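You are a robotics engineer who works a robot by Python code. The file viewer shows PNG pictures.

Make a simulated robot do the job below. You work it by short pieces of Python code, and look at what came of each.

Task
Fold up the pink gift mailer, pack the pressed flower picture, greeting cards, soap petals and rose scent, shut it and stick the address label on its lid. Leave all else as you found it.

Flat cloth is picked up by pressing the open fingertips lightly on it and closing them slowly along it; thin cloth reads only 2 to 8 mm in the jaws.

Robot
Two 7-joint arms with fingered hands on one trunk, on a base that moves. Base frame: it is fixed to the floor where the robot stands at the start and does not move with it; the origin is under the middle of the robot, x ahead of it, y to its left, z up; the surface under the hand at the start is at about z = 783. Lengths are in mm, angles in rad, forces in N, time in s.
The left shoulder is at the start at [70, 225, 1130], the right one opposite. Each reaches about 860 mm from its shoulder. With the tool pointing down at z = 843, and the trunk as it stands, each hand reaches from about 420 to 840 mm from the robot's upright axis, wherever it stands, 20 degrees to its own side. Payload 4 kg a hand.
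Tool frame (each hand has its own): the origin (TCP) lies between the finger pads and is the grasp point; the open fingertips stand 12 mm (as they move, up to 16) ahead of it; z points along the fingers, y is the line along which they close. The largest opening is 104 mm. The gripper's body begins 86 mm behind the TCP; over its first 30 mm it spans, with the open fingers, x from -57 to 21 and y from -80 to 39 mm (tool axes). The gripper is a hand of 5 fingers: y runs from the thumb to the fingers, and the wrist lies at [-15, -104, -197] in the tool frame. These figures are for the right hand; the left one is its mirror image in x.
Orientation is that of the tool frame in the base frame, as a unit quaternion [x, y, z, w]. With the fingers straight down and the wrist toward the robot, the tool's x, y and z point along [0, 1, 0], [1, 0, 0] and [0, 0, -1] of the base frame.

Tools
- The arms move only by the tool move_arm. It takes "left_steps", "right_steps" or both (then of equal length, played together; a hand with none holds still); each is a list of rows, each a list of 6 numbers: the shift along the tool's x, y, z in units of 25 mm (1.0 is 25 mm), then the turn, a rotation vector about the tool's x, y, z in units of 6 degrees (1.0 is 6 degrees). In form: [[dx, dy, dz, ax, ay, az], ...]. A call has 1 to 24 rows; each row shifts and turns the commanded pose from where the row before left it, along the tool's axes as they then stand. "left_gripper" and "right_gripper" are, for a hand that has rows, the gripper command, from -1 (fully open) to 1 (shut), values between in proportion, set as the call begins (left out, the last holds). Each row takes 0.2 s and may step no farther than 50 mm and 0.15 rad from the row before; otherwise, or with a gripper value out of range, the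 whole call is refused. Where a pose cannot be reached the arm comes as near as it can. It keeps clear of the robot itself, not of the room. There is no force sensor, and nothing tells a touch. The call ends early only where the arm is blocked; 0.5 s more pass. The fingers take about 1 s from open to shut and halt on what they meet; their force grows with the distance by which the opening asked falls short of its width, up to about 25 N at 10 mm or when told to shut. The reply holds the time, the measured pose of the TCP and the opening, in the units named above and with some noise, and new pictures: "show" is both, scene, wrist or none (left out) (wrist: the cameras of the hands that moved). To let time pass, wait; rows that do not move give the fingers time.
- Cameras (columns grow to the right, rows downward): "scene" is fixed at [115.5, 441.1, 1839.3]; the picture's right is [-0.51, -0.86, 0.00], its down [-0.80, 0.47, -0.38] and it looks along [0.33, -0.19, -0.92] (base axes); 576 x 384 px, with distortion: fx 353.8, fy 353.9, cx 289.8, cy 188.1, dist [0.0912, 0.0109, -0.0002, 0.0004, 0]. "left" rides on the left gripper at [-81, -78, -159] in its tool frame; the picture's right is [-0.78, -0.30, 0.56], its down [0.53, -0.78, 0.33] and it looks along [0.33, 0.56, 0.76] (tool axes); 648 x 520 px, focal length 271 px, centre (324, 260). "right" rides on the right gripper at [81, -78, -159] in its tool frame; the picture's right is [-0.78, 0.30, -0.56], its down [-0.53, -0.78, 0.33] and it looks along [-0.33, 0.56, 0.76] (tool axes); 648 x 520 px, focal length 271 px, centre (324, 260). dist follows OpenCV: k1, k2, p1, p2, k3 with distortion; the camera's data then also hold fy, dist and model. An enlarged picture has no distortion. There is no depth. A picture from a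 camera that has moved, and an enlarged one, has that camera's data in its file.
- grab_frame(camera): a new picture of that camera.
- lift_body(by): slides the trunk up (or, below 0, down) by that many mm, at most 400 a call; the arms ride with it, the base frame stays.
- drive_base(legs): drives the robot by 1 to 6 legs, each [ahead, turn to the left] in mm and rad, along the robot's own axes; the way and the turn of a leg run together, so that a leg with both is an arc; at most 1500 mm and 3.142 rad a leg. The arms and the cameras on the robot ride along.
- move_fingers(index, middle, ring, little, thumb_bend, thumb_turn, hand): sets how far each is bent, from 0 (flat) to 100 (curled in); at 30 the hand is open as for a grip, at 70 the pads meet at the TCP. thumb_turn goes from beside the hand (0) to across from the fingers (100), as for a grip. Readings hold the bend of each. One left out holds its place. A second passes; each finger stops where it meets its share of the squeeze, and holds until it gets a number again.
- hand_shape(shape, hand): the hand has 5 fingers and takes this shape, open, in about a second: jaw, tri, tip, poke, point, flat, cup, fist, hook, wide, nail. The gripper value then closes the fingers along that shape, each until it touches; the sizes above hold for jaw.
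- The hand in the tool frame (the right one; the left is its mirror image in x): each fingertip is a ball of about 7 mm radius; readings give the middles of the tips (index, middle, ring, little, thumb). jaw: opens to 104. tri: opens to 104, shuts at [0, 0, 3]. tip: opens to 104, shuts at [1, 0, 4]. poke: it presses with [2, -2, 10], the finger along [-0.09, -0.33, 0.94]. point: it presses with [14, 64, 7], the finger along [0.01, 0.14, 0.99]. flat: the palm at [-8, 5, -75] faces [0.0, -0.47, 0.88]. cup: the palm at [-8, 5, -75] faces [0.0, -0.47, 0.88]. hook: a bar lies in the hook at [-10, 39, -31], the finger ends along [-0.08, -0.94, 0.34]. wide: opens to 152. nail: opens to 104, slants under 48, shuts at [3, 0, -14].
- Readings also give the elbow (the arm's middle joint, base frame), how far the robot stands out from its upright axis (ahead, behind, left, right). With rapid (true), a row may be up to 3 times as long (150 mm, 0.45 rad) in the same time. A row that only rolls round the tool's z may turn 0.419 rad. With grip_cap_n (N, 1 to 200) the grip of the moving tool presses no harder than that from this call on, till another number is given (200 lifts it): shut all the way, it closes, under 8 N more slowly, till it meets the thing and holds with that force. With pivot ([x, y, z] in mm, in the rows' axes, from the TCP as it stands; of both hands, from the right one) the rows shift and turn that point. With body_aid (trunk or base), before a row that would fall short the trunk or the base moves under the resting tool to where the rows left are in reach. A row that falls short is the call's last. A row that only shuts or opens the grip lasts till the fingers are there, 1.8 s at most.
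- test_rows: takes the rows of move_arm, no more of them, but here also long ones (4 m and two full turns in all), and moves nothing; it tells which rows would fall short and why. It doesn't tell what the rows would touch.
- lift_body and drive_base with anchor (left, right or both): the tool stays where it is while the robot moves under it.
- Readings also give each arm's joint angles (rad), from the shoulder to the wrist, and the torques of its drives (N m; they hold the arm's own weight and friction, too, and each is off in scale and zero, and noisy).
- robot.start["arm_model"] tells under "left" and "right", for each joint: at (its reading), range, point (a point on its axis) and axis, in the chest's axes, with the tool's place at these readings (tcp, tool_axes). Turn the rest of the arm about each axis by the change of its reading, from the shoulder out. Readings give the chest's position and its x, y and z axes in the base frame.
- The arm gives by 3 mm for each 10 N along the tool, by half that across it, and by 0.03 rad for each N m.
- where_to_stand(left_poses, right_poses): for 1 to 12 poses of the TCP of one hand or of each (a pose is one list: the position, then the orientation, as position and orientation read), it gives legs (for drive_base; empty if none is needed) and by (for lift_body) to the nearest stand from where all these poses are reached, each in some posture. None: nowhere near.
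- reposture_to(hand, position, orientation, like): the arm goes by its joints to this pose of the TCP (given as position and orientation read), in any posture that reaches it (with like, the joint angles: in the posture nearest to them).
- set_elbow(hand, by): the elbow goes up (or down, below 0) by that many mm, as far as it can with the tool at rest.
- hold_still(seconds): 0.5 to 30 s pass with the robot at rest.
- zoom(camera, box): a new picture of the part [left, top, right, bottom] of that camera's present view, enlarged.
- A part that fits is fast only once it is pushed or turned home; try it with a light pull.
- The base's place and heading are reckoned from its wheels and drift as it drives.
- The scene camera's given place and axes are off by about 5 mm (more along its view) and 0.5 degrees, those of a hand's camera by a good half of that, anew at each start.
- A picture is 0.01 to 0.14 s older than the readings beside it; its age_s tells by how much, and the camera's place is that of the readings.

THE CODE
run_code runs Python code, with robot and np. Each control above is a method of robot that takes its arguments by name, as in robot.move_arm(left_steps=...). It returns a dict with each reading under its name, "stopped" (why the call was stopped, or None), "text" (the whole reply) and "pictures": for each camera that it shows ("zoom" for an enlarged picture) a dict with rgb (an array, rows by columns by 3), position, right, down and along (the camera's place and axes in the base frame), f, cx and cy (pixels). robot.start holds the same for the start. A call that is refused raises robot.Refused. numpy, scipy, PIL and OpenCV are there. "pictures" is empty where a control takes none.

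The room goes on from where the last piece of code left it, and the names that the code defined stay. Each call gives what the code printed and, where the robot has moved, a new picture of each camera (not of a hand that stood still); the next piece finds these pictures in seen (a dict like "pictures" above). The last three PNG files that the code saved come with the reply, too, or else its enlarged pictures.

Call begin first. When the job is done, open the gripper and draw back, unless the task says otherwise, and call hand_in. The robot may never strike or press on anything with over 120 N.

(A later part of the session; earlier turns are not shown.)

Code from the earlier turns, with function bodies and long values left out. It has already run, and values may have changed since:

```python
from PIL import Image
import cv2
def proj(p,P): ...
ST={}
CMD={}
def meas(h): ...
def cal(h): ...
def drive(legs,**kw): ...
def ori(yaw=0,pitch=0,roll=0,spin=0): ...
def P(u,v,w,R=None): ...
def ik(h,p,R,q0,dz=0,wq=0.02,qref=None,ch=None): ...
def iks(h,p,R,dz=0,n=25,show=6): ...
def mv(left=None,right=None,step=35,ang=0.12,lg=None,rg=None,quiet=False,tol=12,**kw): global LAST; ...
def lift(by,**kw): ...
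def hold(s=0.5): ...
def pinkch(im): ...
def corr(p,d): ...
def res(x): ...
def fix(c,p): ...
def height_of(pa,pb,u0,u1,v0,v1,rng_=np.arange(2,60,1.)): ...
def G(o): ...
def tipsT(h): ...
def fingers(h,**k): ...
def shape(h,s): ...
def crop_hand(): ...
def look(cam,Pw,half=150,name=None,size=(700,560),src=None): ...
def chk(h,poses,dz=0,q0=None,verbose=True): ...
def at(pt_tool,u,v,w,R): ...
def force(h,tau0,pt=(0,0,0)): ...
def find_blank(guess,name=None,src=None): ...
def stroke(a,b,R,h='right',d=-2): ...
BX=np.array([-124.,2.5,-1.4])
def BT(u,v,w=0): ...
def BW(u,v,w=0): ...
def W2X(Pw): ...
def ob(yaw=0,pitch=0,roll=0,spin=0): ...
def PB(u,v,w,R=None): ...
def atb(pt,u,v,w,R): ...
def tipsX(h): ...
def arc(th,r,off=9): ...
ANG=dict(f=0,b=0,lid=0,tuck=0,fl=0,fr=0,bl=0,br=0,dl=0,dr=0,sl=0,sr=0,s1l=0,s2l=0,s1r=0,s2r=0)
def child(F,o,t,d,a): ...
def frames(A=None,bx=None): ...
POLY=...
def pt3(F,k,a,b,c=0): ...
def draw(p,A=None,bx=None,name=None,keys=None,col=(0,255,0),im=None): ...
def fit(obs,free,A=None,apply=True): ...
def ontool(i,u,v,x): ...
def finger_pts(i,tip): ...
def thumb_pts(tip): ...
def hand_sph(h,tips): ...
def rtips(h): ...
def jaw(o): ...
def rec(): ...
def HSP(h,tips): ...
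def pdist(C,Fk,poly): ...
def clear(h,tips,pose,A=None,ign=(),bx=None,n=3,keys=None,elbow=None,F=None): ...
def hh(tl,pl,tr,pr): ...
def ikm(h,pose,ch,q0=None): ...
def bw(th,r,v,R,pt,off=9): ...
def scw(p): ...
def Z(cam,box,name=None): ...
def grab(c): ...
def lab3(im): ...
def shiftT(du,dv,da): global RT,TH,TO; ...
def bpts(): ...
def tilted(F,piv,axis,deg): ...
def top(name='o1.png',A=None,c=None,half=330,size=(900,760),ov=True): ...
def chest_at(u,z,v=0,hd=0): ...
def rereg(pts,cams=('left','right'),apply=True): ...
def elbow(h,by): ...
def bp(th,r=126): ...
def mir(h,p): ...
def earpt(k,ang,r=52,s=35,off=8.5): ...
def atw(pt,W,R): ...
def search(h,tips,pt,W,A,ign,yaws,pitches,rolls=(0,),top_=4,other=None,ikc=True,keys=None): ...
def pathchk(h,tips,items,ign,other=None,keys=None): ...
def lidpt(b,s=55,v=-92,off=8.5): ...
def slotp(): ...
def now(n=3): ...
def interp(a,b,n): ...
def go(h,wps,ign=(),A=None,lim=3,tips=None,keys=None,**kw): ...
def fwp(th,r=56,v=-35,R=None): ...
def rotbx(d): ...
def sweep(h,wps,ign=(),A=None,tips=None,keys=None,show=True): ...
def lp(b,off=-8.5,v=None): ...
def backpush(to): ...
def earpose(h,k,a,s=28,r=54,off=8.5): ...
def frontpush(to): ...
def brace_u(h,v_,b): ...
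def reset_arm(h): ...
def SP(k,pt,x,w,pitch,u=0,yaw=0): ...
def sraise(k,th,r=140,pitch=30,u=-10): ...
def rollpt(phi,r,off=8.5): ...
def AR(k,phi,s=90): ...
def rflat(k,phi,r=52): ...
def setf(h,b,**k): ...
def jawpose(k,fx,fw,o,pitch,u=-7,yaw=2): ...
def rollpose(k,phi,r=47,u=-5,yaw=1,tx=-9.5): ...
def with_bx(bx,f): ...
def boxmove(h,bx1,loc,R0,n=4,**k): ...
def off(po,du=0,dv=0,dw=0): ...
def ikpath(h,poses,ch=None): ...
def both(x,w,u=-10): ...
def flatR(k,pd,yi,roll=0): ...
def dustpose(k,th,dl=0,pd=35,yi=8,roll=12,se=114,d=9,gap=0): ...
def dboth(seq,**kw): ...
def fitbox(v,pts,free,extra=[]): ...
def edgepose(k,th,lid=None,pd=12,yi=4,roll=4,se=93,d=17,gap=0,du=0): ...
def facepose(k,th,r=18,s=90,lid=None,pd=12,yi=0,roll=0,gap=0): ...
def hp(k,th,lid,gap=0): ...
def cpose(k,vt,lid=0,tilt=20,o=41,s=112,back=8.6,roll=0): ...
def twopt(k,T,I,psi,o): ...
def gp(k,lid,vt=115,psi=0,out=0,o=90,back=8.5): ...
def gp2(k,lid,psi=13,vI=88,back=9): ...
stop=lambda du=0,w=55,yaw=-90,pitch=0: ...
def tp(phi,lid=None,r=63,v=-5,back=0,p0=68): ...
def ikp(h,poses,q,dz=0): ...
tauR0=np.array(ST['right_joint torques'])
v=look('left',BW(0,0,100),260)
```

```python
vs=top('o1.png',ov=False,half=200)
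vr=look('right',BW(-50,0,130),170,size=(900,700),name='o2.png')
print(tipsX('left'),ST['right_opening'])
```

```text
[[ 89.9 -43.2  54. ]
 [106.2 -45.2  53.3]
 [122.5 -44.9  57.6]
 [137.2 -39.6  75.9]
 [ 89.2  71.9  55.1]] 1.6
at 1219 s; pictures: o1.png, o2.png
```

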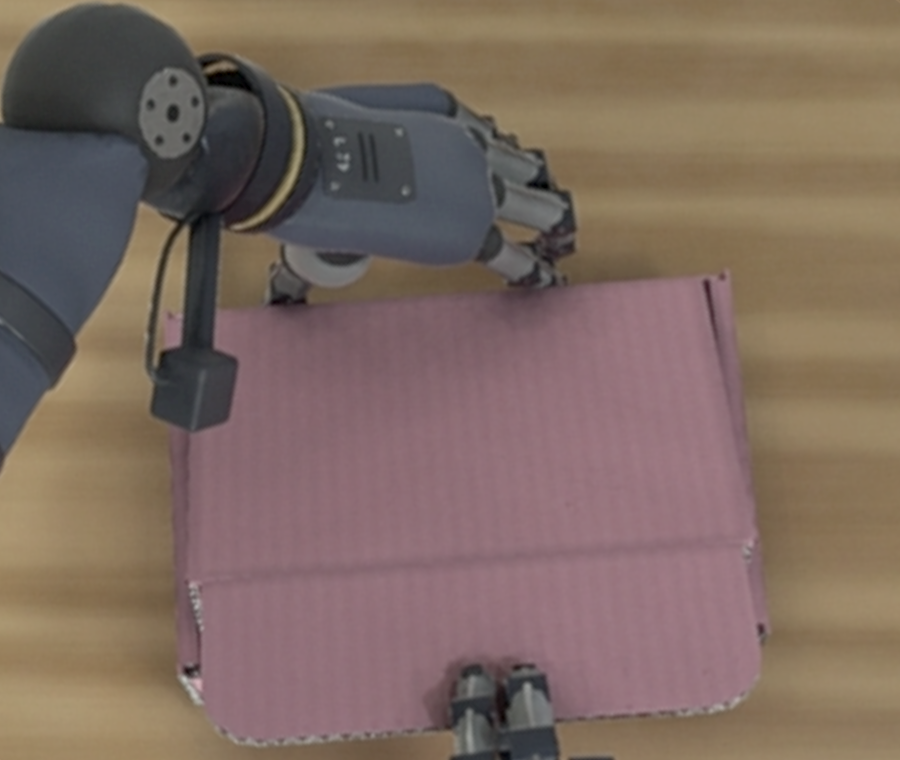

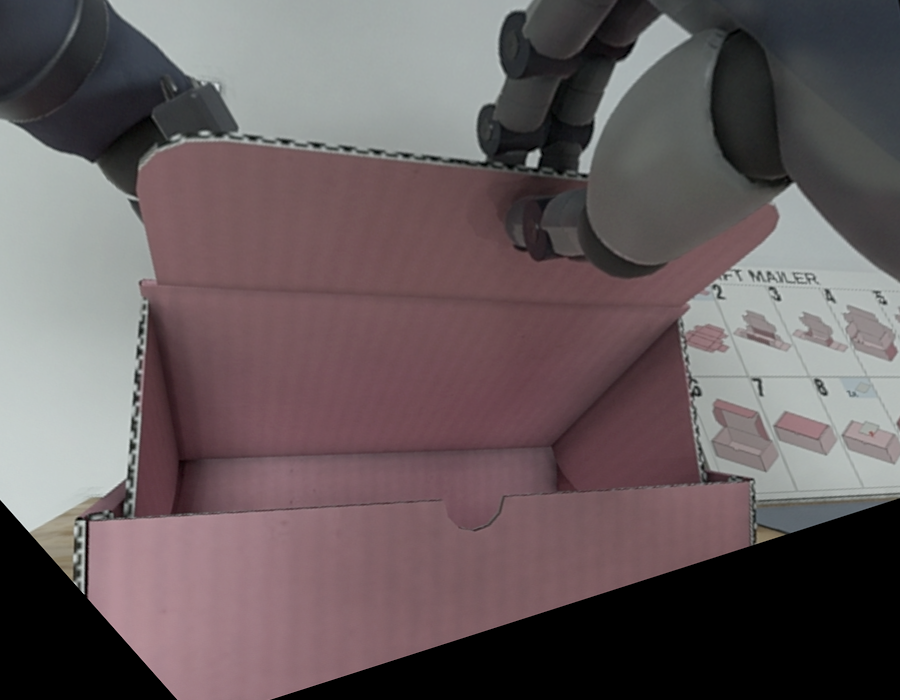

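```python
obs=[(vs,190,582,'lid',150,107),(vs,753,541,'lid',150,-107),(vs,252,742,'tuck',73,83),(vs,708,709,'tuck',73,-83),(vs,168,315,'sl',78,78),(vs,729,272,'sr',78,78),
     (vr,141,283,'lid',150,107),(vr,690,307,'lid',150,-107),(vr,185,134,'tuck',73,83),(vr,474,530,'f',67.5,0),(vr,88,520,'f',77.5,115.5)]
F=frames(); 
for o in obs: print(o[1:],proj(o[0],pt3(F,*o[3:]))[0])
fit(obs,['U','V','Y','lid','tuck'],apply=False)
```

```text
(190, 582, 'lid', 150, 107) [180.  534.1]
(753, 541, 'lid', 150, -107) [754. 497.]
(252, 742, 'tuck', 73, 83) [253.3 726.3]
(708, 709, 'tuck', 73, -83) [708.5 696.2]
(168, 315, 'sl', 78, 78) [165.5 317. ]
(729, 272, 'sr', 78, 78) [730.4 281.4]
(141, 283, 'lid', 150, 107) [145.8 220. ]
(690, 307, 'lid', 150, -107) [668.8 257.4]
(185, 134, 'tuck', 73, 83) [209.3 161.2]
(474, 530, 'f', 67.5, 0) [476.  531.4]
(88, 520, 'f', 77.5, 115.5) [ 83.1 525.3]
{'U': -48.3, 'V': 18.3, 'Y': 3.5, 'lid': 62.3, 'tuck': 6.3} res [-4.1 -3.9 -4.9  3.7 -2.   0.3  0.8  5.6 -2.7 -7.7  0.8  3.  -4.5  0.2 -2.6 -0.3 18.4 -1.4 -4.  -0.8 -4.6  2.2]
at 1219 s; pictures: none, as the robot has not moved
```

```python
fit(obs,['U','V','Y','lid','tuck'])
c0=CMD['right']; pin=c0[0]+c0[1]@[0,0,3]; print(W2X(pin))
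pp=lambda u,w,pit,v=-5.5: atw((0,0,3),BW(u,v,w),ob(0,pit))
u0,_,w0=W2X(pin)
ikp('right',[pp(u0,w0,p) for p in (85,90,95,100,105,110,115)],ST['right_joint angles'])
print([clear('right',rtips('right'),pp(u0,w0,p),ign=[('','tuck')]) for p in (95,105,115)])
mv(right=[pp(u0,w0,85)],step=5,ang=0.04,rg=1,grip_cap_n=22)
mv(right=[pp(u0,w0,p) for p in (92,100)],step=5,ang=0.04)
print(tipsX('right'), force('right',tauR0))
vs=top('o1.png',ov=True,half=200)
vr=look('right',BW(-50,0,130),170,size=(900,700)); draw(vr,name='o2.png',keys=['lid','tuck','f']);
```

```text
{'U': -48.3, 'V': 18.3, 'Y': 3.5, 'lid': 62.3, 'tuck': 6.3} res [-4.1 -3.9 -4.9  3.7 -2.   0.3  0.8  5.6 -2.7 -7.7  0.8  3.  -4.5  0.2 -2.6 -0.3 18.4 -1.4 -4.  -0.8 -4.6  2.2]
[-103.6   -6.   172.9]
[0.64, 0.58, 0.51, 0.44, 0.37, 0.29, 0.21] [0.31, 0.28, -1.31, 1.23, -2.29, -1.79, 2.22]
[[(43, 'thumb2', 'lid'), (74, 'thumb1', 'f'), (105, 'middle2', 'dr')], [(41, 'thumb2', 'lid'), (69, 'thumb1', 'f'), (76, 'wring', 'table')], [(40, 'thumb2', 'lid'), (46, 'wring', 'table'), (62, 'thumb0', 'f')]]
right T [-157.2    4.3  172.6] err [-2.8 -2.  -0.5] ang 0.6 open 1.3 q [0.15, 0.45, -1.26, 1.77, -1.92, -1.37, 1.92]
right T [-157.1    5.9  172.3] err [-2.7 -0.4 -0. ] ang 0.3 open 1.3 q [0.22, 0.38, -1.3, 1.52, -2.13, -1.56, 2.09]
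[[-106.9    6.6  179. ]
 [-107.8  -11.6  179.8]
 [-173.3  -30.3  157.2]
 [-177.3  -42.2  155.7]
 [-106.6   -4.1  166.4]] [ 8.8  3.3 -1.3]
at 1222 s; pictures: scene, right, o1.png, o2.png
```

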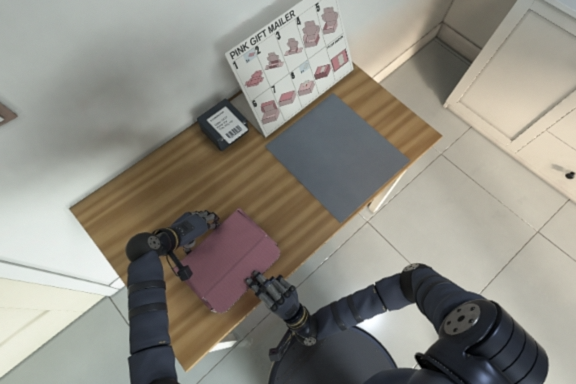

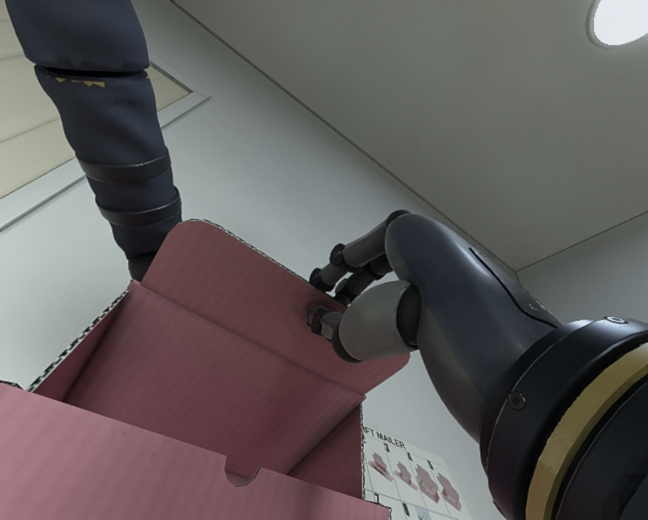

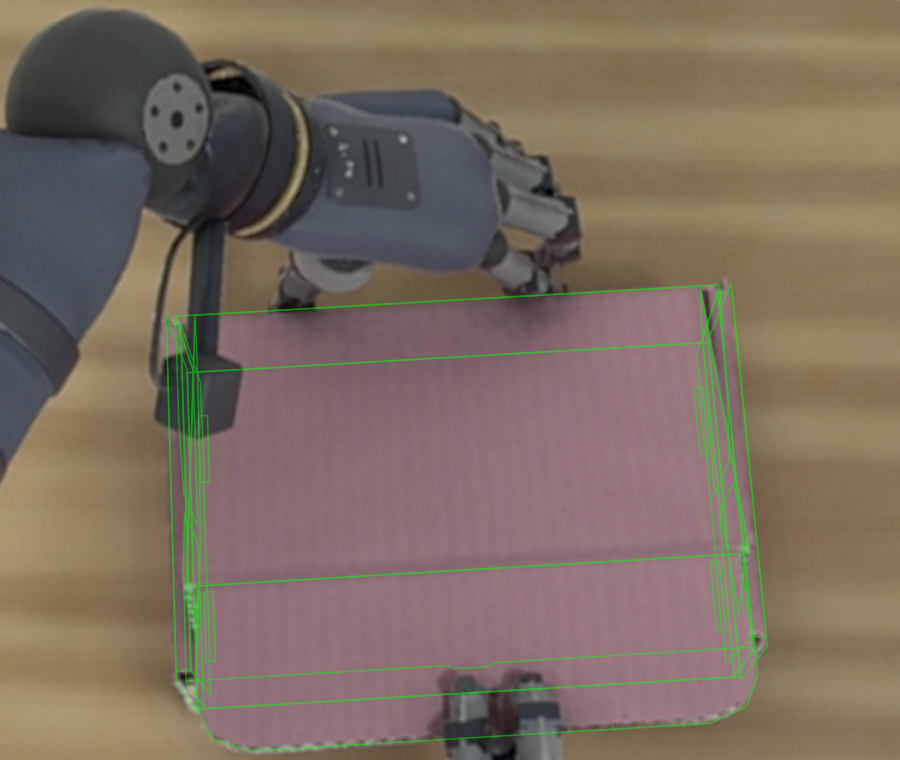

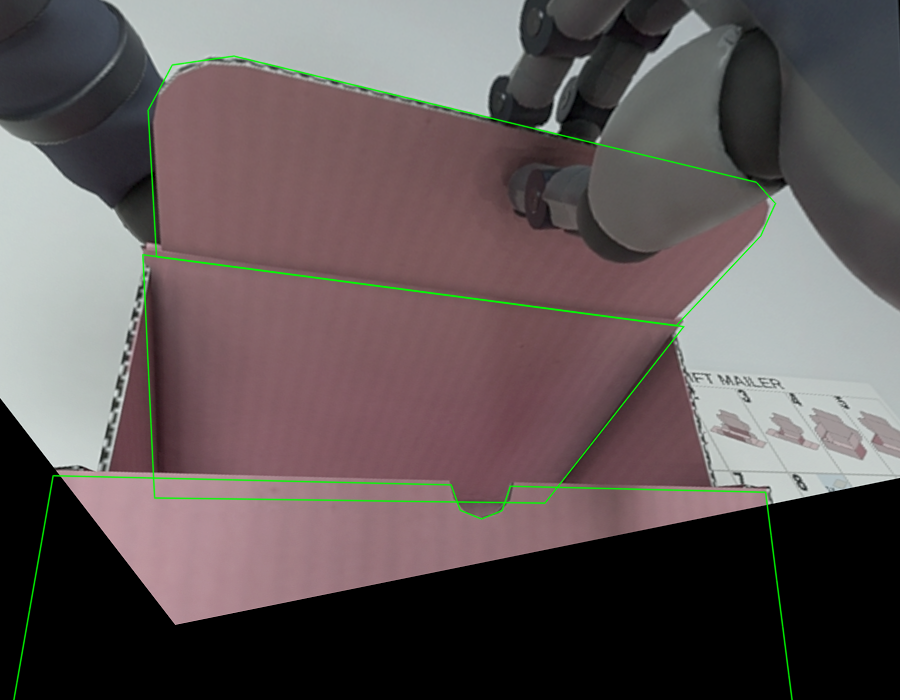

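```python
def tq(lid,phi,r,pit,v=-5,c=0,pt=(0,0,3)):
    F=frames({'tuck':phi,'lid':lid}); return atw(pt,pt3(F,'tuck',r,v,c),ob(0,pit))
print(W2X(tq(62,5,57,90)[0]),W2X(CMD['right'][0]),W2X(meas('right')[0]))
mv(right=[pp(u0-3,w0+1,88),tq(60,3,58,78),tq(56,3,58,70),tq(52,3,58,62)],step=5,ang=0.06,rg=1,grip_cap_n=12)
print(tipsX('right'), force('right',tauR0))
mv(right=[tq(52,3,58,62)],rg=G(30),grip_cap_n=200)
c=CMD['right']; mv(right=[(c[0]-c[1][:,2]*55,c[1])],step=15)
ANG.update(lid=52,tuck=2)
vs=top('o1.png',ov=True,half=200)
vr=look('right',BW(-50,0,130),170,size=(900,700)); draw(vr,name='o2.png',keys=['lid','tuck','f']);
```

```text
[-109.7   -5.   173.6] [-106.6   -5.5  172.3] [-109.3   -5.8  172.3]
right T [-139.3    7.7  207.9] err [-1.6 -0.2  0.2] ang 0.3 open 3.1 q [0.12, 0.45, -1.12, 2.16, -1.34, -1.17, 1.39]
[[ -85.9    3.1  211. ]
 [ -87.8  -13.9  211.6]
 [-151.3  -29.2  235.5]
 [-155.5  -41.1  236.9]
 [ -93.5   -3.9  200. ]] [ 2.2 -0.3  0.6]
right T [-137.1    7.5  208.3] err [ 0.6 -0.4  0.6] ang 0.2 open 31.7 q [0.12, 0.45, -1.12, 2.16, -1.34, -1.17, 1.4]
right T [-186.7    4.7  232.8] err [-0.5 -0.3 -0.8] ang 0.2 open 31.8 q [0.03, 0.45, -1.18, 2.3, -1.42, -1.22, 1.29]
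at 1230 s; pictures: scene, right, left, o1.png, o2.png
```

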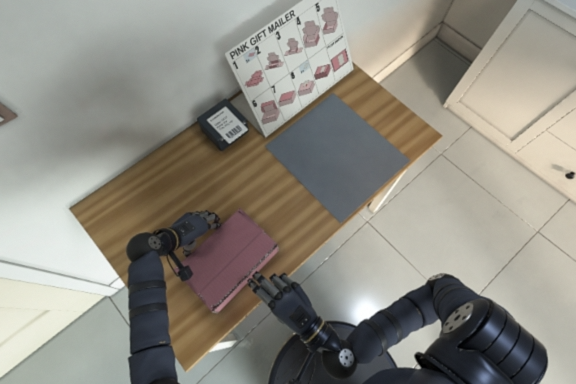

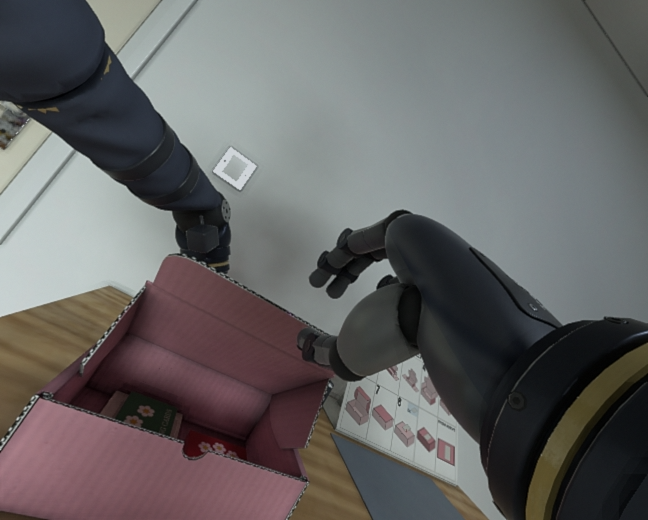

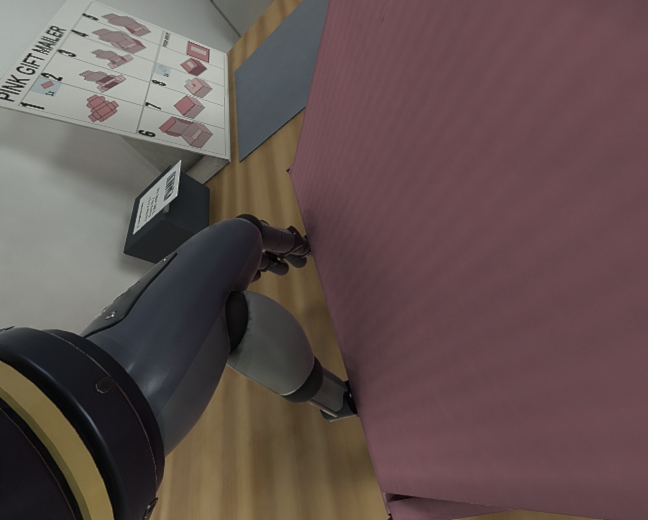

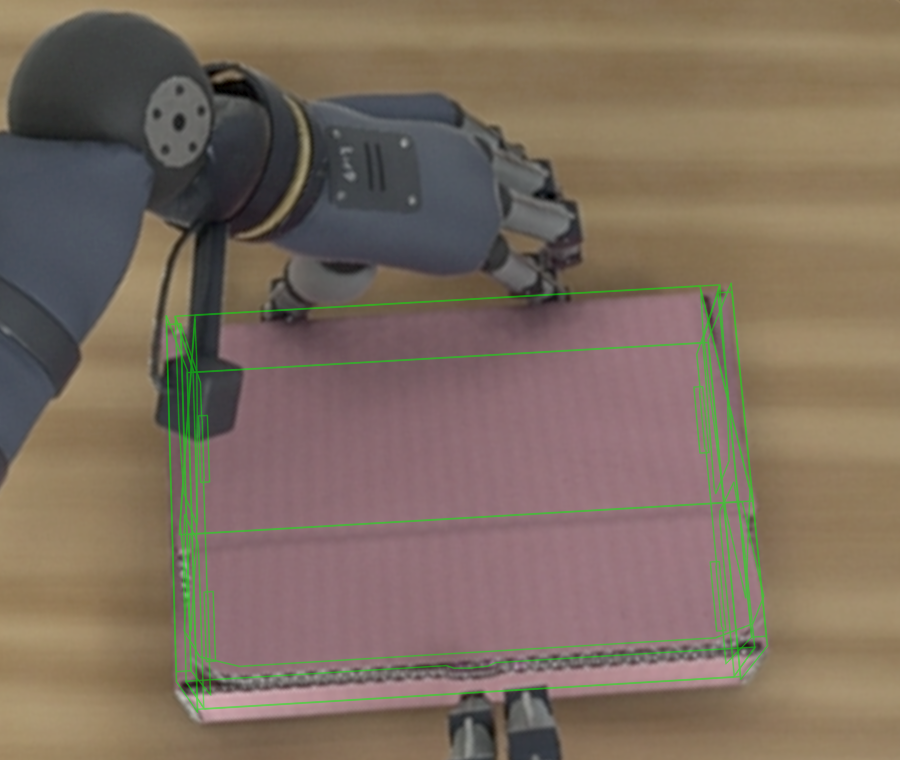

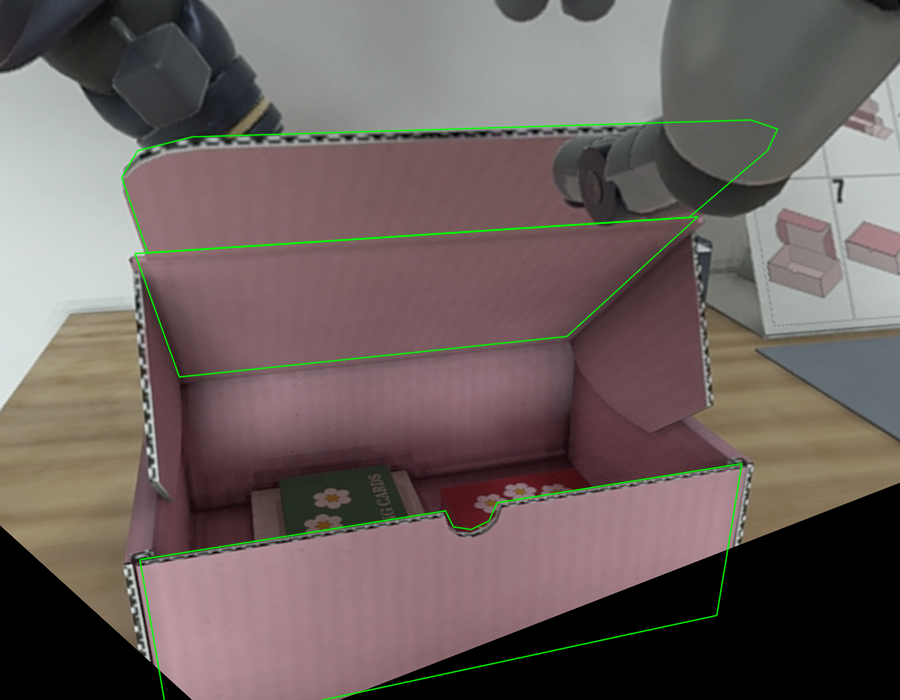

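```python
BX[:]=[-51.7,17.9,3.7]
c=CMD['right']; mv(right=[(c[0]-c[1][:,2]*15,c[1])],step=15)
FT={}
fingers('right',thumb_bend=30)
for b in (72,78,84,90):
    setf('right',b); FT[b]=rtips('right'); print(b,ST['right_bend'],ST['right_fingertips'])
setf('right',84)
TT={}
for b in (40,50,60):
    fingers('right',thumb_bend=b); TT[b]=rtips('right')[4]; print(b,ST['right_bend'],ST['right_fingertips'][4])
    if b==50:
        p=grab('right'); Z('right',[250,150,520,420]); Image.fromarray(Z('right',[250,150,520,420])['rgb']).save('o1.png')
```

```text
right T [-200.     5.5  240. ] err [-0.5  1.4 -0.6] ang 0.2 open 31.8 q [0.0, 0.45, -1.19, 2.34, -1.45, -1.23, 1.26]
72 [72.0, 72.0, 85.0, 86.0, 35.0, 100.0] [[6.4, 1.0, 0.8], [-11.0, 2.9, -0.1], [-25.6, -8.4, -35.4], [-34.2, -8.5, -43.8], [-5.9, -58.7, 0.7]]
78 [78.0, 78.0, 79.0, 80.0, 35.0, 100.0] [[5.5, -8.9, -10.8], [-9.9, -8.4, -11.9], [-25.2, -10.8, -18.2], [-33.7, -8.1, -28.0], [-5.9, -58.7, 0.7]]
84 [84.0, 84.0, 84.0, 84.0, 34.0, 100.0] [[4.1, -15.7, -23.8], [-9.8, -13.4, -24.8], [-24.2, -15.4, -28.8], [-34.3, -12.1, -36.7], [-5.9, -58.7, 0.7]]
90 [90.0, 90.0, 90.0, 90.0, 34.0, 100.0] [[4.2, -15.7, -38.8], [-9.4, -14.3, -39.1], [-23.2, -17.5, -43.8], [-33.7, -15.2, -49.4], [-5.9, -58.7, 0.7]]
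40 [84.0, 84.0, 84.0, 84.0, 33.0, 100.0] [-3.7, -47.0, 3.3]
50 [84.0, 84.0, 84.0, 84.0, 39.0, 100.0] [-2.1, -35.8, 3.6]
60 [84.0, 84.0, 84.0, 84.0, 44.0, 100.0] [0.5, -22.2, 2.9]
at 1245 s; pictures: scene, right, o1.png
```

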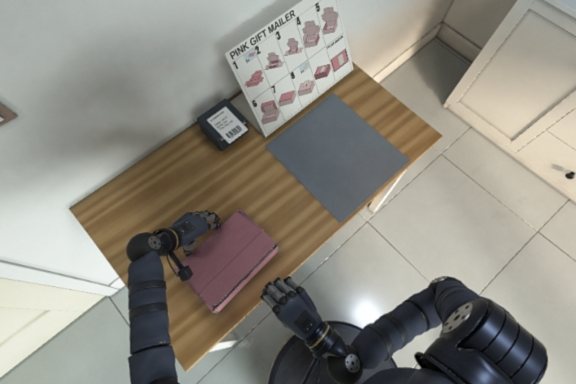

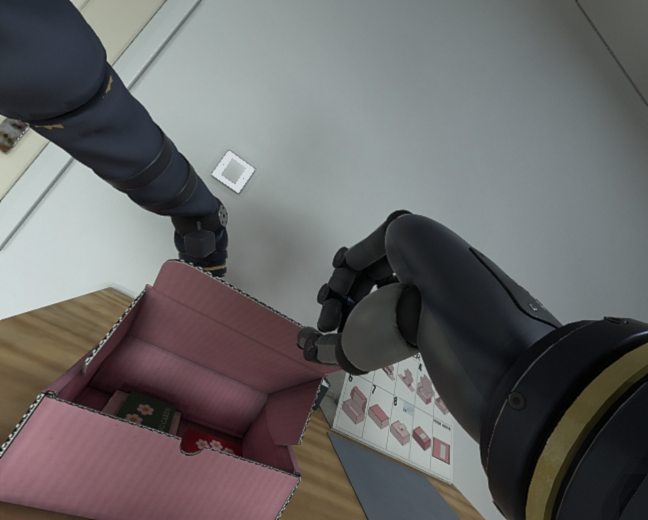

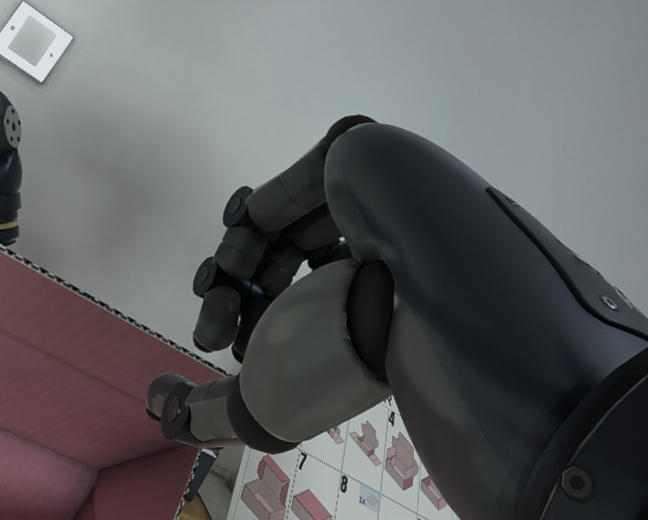

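```python
def side(h,items,name='o1.png',u0=-330,u1=130,w0=-80,w1=300,s=2.2):
    im=np.full((int((w1-w0)*s),int((u1-u0)*s),3),255,np.uint8); px=lambda u,w:(int((u-u0)*s),int((w1-w)*s))
    cv2.line(im,px(-193-BX[0],0),px(u1,0),(120,80,0),2); cv2.line(im,px(-193-BX[0],0),px(-193-BX[0],-30),(120,80,0),2)
    cols=[(200,0,0),(0,140,0),(0,0,220),(180,0,180),(0,150,150)]
    for (tips,po,A),col in zip(items,cols):
        F=frames(A)
        for k,a in(('f',77.5),('b',78.3),('lid',150),('tuck',73)):
            p0=W2X(pt3(F,k,0,0)); p1=W2X(pt3(F,k,a,0)); cv2.line(im,px(p0[0],p0[2]),px(p1[0],p1[2]),col,2)
        C,r,l=HSP(h,np.array(tips,float)); C=C@po[1].T+po[0]
        for c_,r_,l_ in zip(C,r,l):
            if l_[:4] in('ring','litt','midd'): continue
            x=W2X(c_); cv2.circle(im,px(x[0],x[2]),int(r_*s),col,1,cv2.LINE_AA)
    Image.fromarray(im).save(name)
def wt(tb):
    t=FT[90].copy(); t[4]=[np.interp(tb,[30,40,50,60,70],x) for x in zip([-5.9,-58.7,.7],TT[40],TT[50],TT[60],[1,-8,3])]; return t
def wr(lid,phi,tb,rel,r1=12,v=-8,gap=0):
    # thumb tip ball under the tuck at r1; rel = how far the tuck is turned ahead of the hand
    F=frames({'tuck':phi,'lid':lid}); return atw(wt(tb)[4],pt3(F,'tuck',r1,v,8+gap),ob(0,lid-0.5+phi-rel))
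it=[(wt(40),wr(52,2,40,-8,gap=4),dict(lid=52,tuck=2)),(wt(62),wr(52,68,62,14),dict(lid=52,tuck=68))]
side('right',it)
for t,po,A in it: print(clear('right',t,po,A,n=6), clear('right',t,po,A,ign=[('thumb2','tuck'),('thumb1','tuck')],n=2))
ikp('right',[wr(52,2,40,-8,r1=100)]+[wr(52,ph,58,6) for ph in (2,15,30,45,55,62,68)],ST['right_joint angles'])
for ph in (55,62,68): print(clear('right',wt(58),wr(52,ph,58,6),dict(lid=52,tuck=ph),ign=[('','tuck')]))
```

```text
[(2, 'ring2', 'tuck'), (8, 'thumb2', 'lid'), (85, 'thumb2', 'f'), (91, 'little1', 'dr'), (108, 'thumb2', 'dl'), (131, 'thumb2', 's1r')] [(2, 'ring2', 'tuck'), (8, 'thumb2', 'lid')]
[(-5, 'thumb0', 'tuck'), (5, 'thumb2', 'lid'), (34, 'wrist', 'table'), (39, 'thumb0', 'f'), (74, 'little1', 'dr'), (91, 'wring', 'base')] [(-5, 'thumb0', 'tuck'), (5, 'thumb2', 'lid')]
[0.16, 0.35, 0.46, 0.63, 0.62, 0.48, 0.36, 0.26] [0.39, 0.27, -1.32, 1.2, -2.19, -1.75, 2.26]
[(5, 'thumb2', 'lid'), (49, 'thumb0', 'f'), (57, 'wrist', 'table')]
[(5, 'thumb2', 'lid'), (33, 'wrist', 'table'), (41, 'thumb0', 'f')]
[(5, 'thumb2', 'lid'), (13, 'wrist', 'table'), (34, 'thumb0', 'f')]
at 1245 s; pictures: o1.png
```

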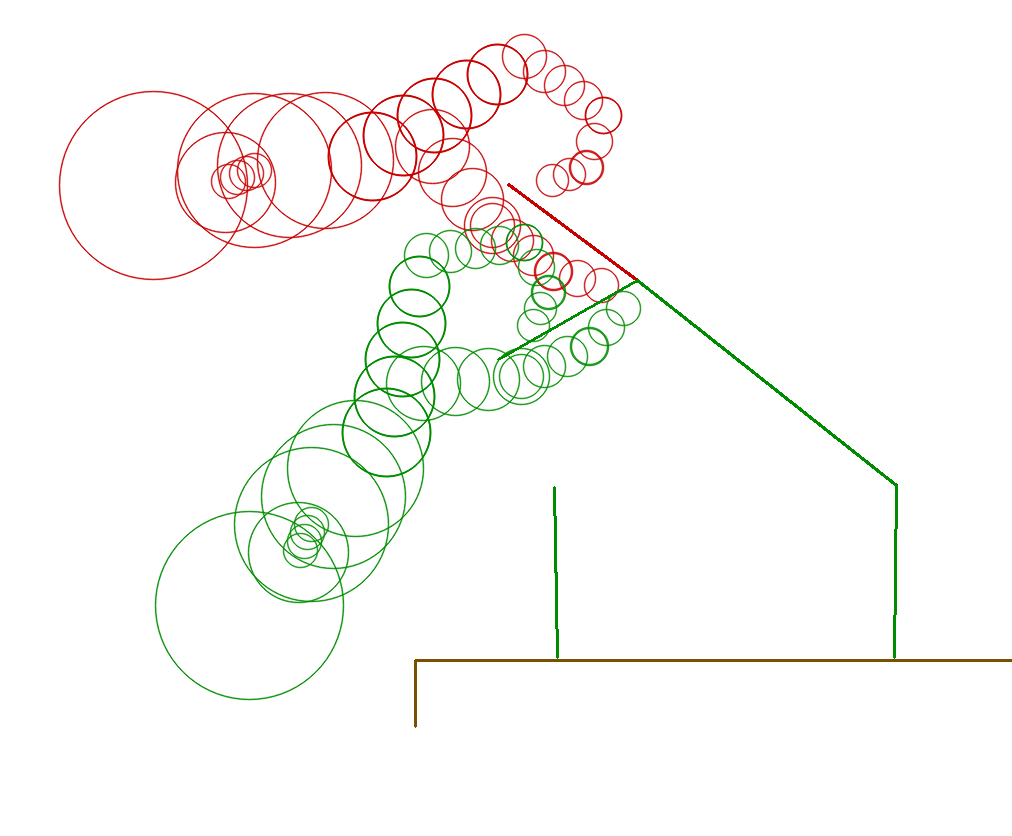

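```python
print(tipsX('left'), ST['left_joint angles'])
def stop2(u,w,yaw=-89): return atb(mir('left',jaw(104)[4]),u,72,w,ob(yaw,0))
for yaw in(-87,-89,-90,-92):
    po=stop2(78.6,89.5,yaw); print(yaw,[W2X(po[0]+po[1]@np.array(t)).round(1).tolist() for t in np.array(ST['left_fingertips'])[[0,1,4]]])
sweep('left',[stop2(92,60,-87),stop2(92,97,-87),stop2(79,94,-87)])
```

```text
[[ 90.2 -45.5  54.6]
 [106.9 -45.3  53.6]
 [123.2 -45.1  57.9]
 [139.  -40.2  76. ]
 [ 88.6  68.7  55.6]] [1.031, 0.035, -0.969, 0.675, 1.388, -1.134, -1.138]
-87 [[79.2, -46.8, 88.6], [95.9, -46.7, 87.6], [78.0, 67.4, 89.6]]
-89 [[75.1, -46.8, 88.6], [91.8, -47.2, 87.6], [77.9, 67.4, 89.6]]
-90 [[73.0, -46.7, 88.6], [89.7, -47.4, 87.6], [77.8, 67.4, 89.6]]
-92 [[68.9, -46.4, 88.6], [85.5, -47.7, 87.6], [77.6, 67.4, 89.6]]
left [((4, 'thumb1', 'b'), 0.43, 159), ((5, 'thumb2', 'b'), 0.45, 161), ((3, 'thumb2', 'lid'), 0.51, 153)]
at 1245 s; pictures: none, as the robot has not moved
```

```python
mv(left=[stop2(94,60,-87),stop2(94,98,-87),stop2(79,97,-87.3)],step=12,lg=-1)
fingers('right',thumb_bend=40); setf('right',90)
print(ST['right_fingertips'])
vs=top('o1.png',ov=True,half=200)
vr=look('right',BW(-50,0,130),170,size=(900,700)); draw(vr,name='o2.png',keys=['lid','tuck','f']);
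vl=look('left',BW(70,0,90),120,size=(900,700)); draw(vl,name='o3.png',keys=['lid','sr','sl']);
print(tipsX('left'))
```

```text
left T [ 28.4  36.2 100.6] err [-0.8  0.9  1.6] ang 0.3 open 98.9 q [1.03, 0.11, -0.96, 0.89, 1.36, -1.2, -0.99]
[[3.7, -15.7, -38.4], [-10.1, -13.8, -39.1], [-23.1, -17.1, -43.0], [-32.9, -15.1, -48.9], [-3.6, -46.6, 2.6]]
[[ 78.7 -46.1  97.9]
 [ 95.4 -45.9  97. ]
 [111.7 -45.8 101.2]
 [127.6 -40.9 119.3]
 [ 77.6  71.1  98.4]]
at 1251 s; pictures: scene, right, left, o1.png, o2.png, o3.png
```

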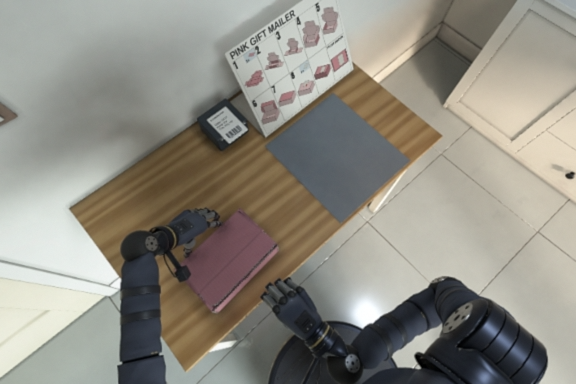

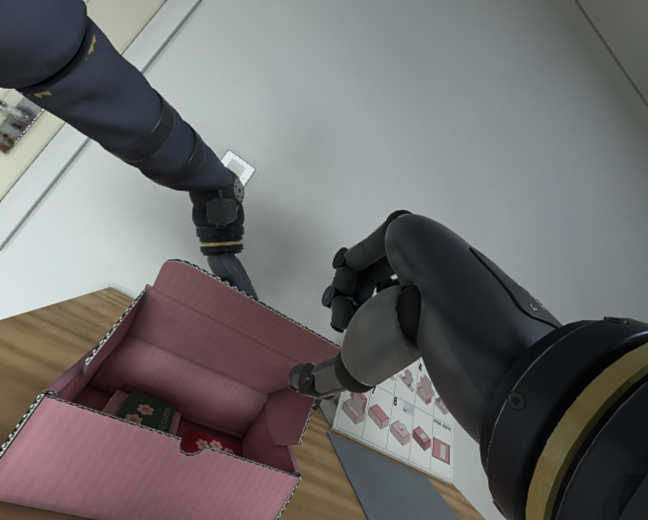

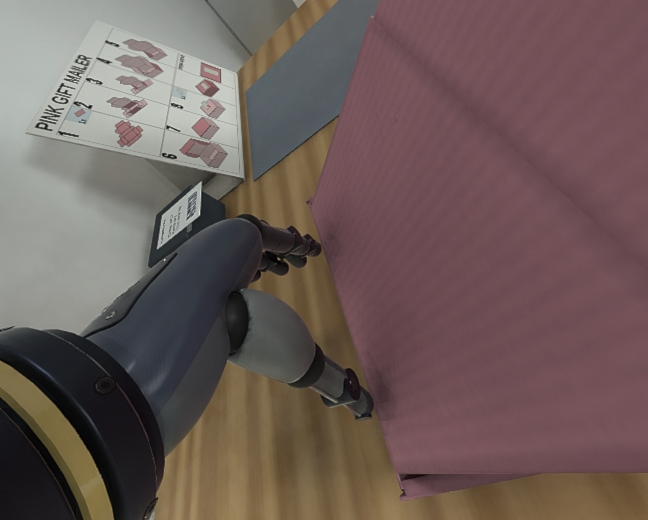

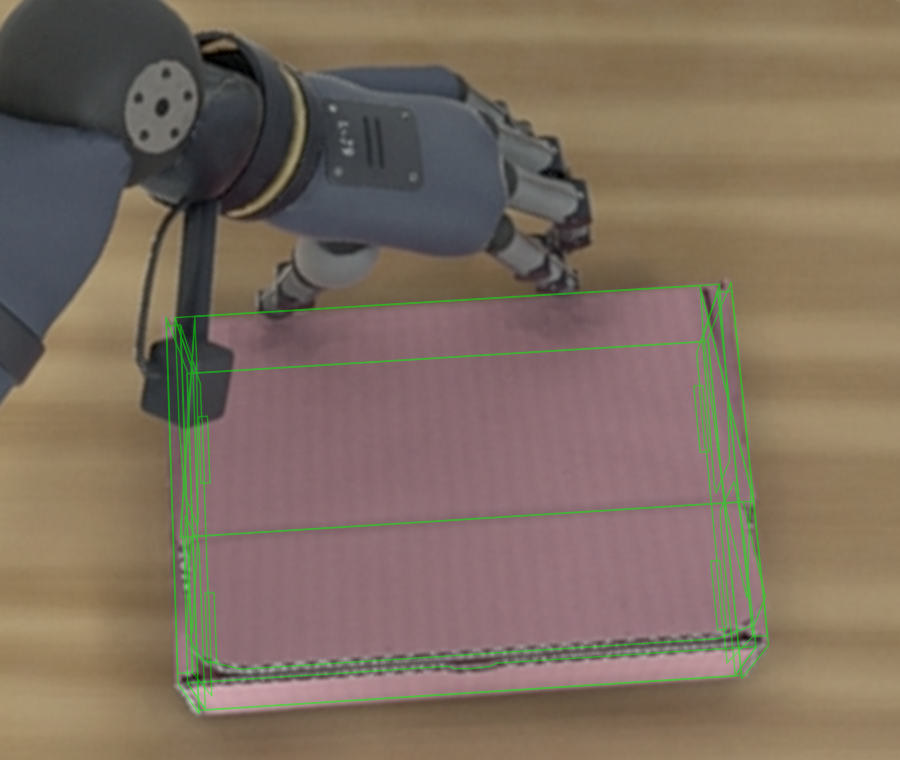

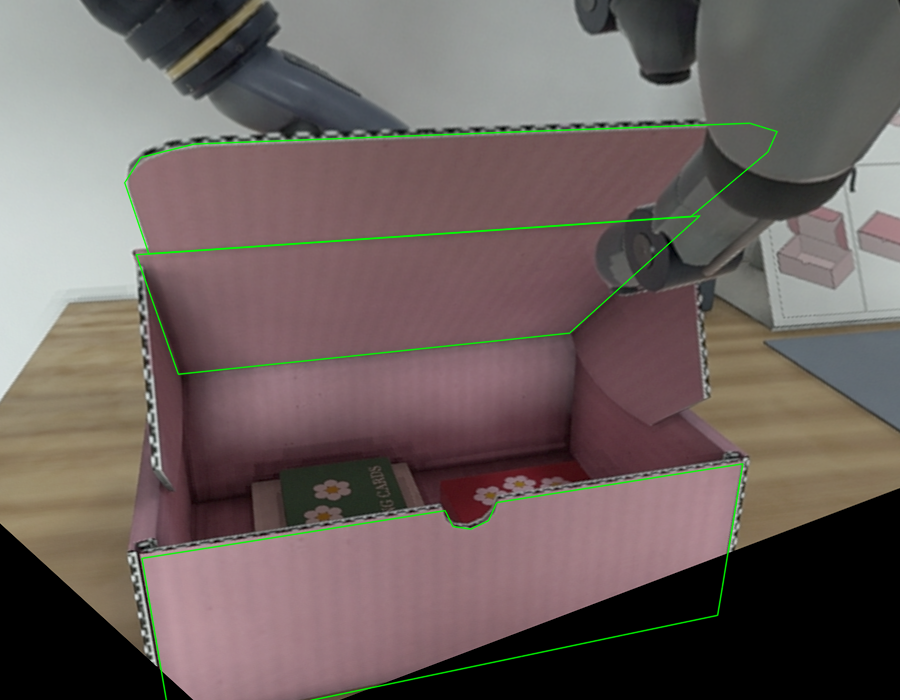

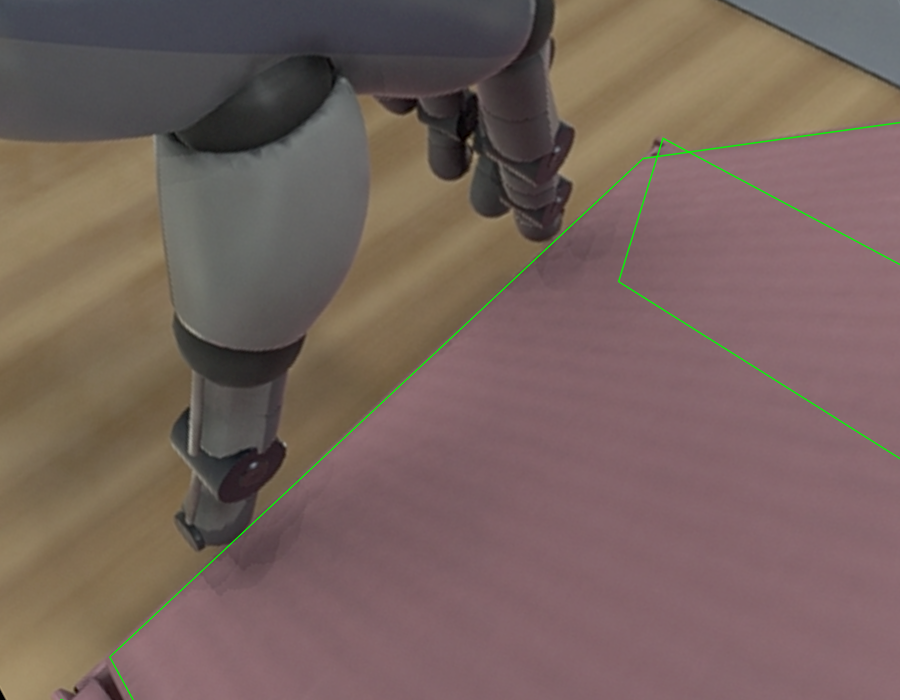

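```python
ANG.update(lid=52,tuck=1)
mv(left=[stop2(79,87.5,-87.2)],step=4); print(tipsX('left')[[0,4]])
w_in=[wr(52,1,40,-3,r1=r,gap=5) for r in (112,90,60,35,12)]
print(sweep('right',w_in))
mv(right=w_in,step=10)
print(tipsX('right'))
tauR0=np.array(ST['right_joint torques'])
vr=look('right',BW(-50,0,170),130,size=(900,700)); draw(vr,name='o2.png',keys=['lid','tuck','f']);
```

```text
left T [28.5 37.  89.6] err [-0.8  1.7  0.1] ang 0.2 open 100.8 q [1.02, 0.1, -0.96, 0.86, 1.36, -1.19, -1.01]
[[ 78.7 -45.1  86.7]
 [ 78.   74.2  88.7]]
right [((33, 'thumb2', 'tuck'), 0.1, 129), ((13, 'thumb2', 'tuck'), 0.16, 113), ((4, 'thumb2', 'tuck'), 0.24, 93), ((4, 'thumb2', 'tuck'), 0.32, 80), ((-1, 'thumb0', 'tuck'), 0.4, 71)]
-1
right T [-83.8  10.8 209.2] err [ 1.1 -0.7 -1.1] ang 0.2 open 36.6 q [0.2, 0.38, -0.99, 2.12, -1.07, -1.1, 1.24]
[[-73.   -1.2 218. ]
 [-72.6 -15.  220. ]
 [-77.7 -28.  219.5]
 [-81.4 -37.8 224.5]
 [-56.8  -8.6 169.3]]
at 1256 s; pictures: scene, right, left, o2.png
```

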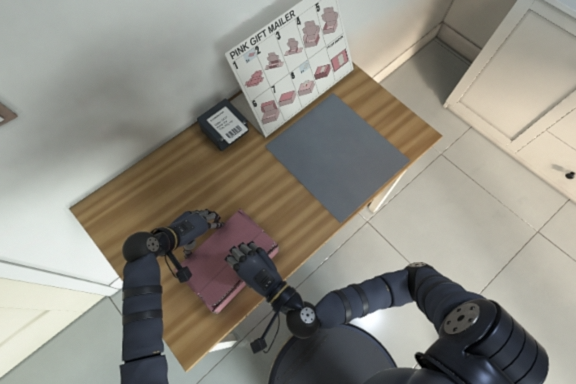

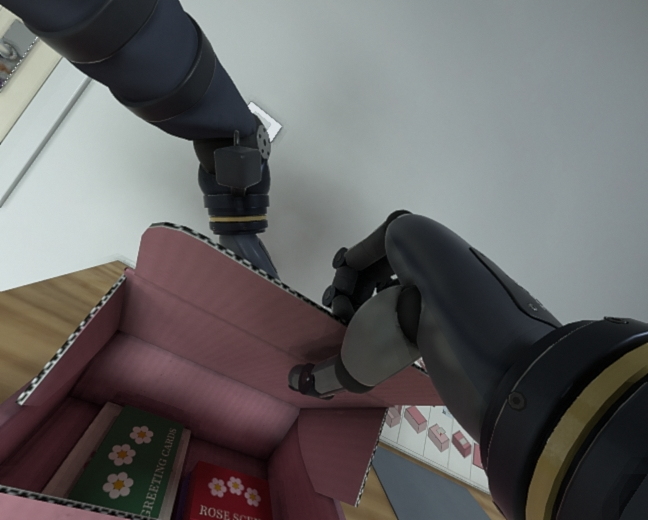

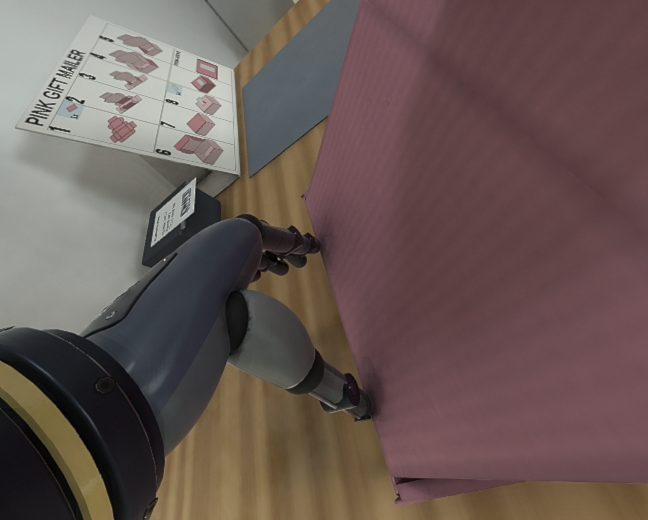

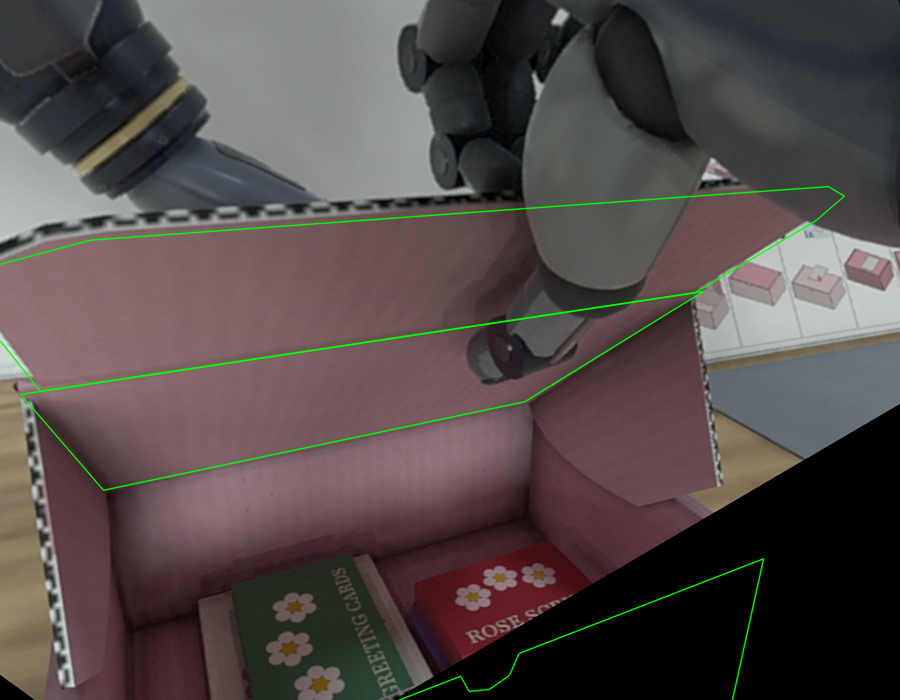

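```python
def tstate():
    t=tipsX('right'); th=t[4][[0,2]]; fi=t[:3].mean(0)[[0,2]]; d=fi-th; n=np.linalg.norm(d)
    a=np.degrees(np.arctan2(-d[0],d[1]))+np.degrees(np.arcsin(min(1,15.5/n)))
    print('thumb',th,'fing',fi,'dir est',round(a,1),'tips',np.round(rtips('right')[[0,1,2,4]],1).tolist(),'F',force('right',tauR0))
mv(right=[wr(52,1,40,-10,gap=3),wr(52,1,40,-19)],step=5,ang=0.05); tstate()
mv(right=[wr(52,ph,40,-19) for ph in (8,15,22)],step=5,ang=0.04); tstate()
ANG['tuck']=15
vr=look('right',BW(-50,0,150),160,size=(900,700)); draw(vr,name='o2.png',keys=['lid','tuck','f']);
vs=top('o1.png',ov=True,half=200)
```

```text
right T [-93.7  12.1 217. ] err [ 0.3  1.3 -2.2] ang 0.7 open 38.1 q [0.17, 0.42, -1.05, 2.0, -1.51, -1.07, 1.58]
thumb [-56. 171.] fing [-84.6 215.1] dir est 50.1 tips [[3.7, -15.7, -38.4], [-10.1, -13.8, -39.1], [-24.2, -16.7, -41.2], [-7.8, -48.1, 1.6]] F [ 2.2  0.5 -0.1]
right T [-112.5    8.1  214.7] err [-2.1 -1.7 -0.5] ang 0.7 open 40.2 q [0.22, 0.41, -1.17, 1.73, -1.98, -1.29, 1.98]
thumb [-58.2 163.2] fing [-101.   197.7] dir est 67.5 tips [[3.7, -15.7, -38.4], [-10.1, -13.8, -39.1], [-24.5, -17.6, -43.2], [-9.3, -51.6, 1.3]] F [ 3.7  0.3 -2.1]
at 1263 s; pictures: scene, right, left, o2.png, o1.png
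```

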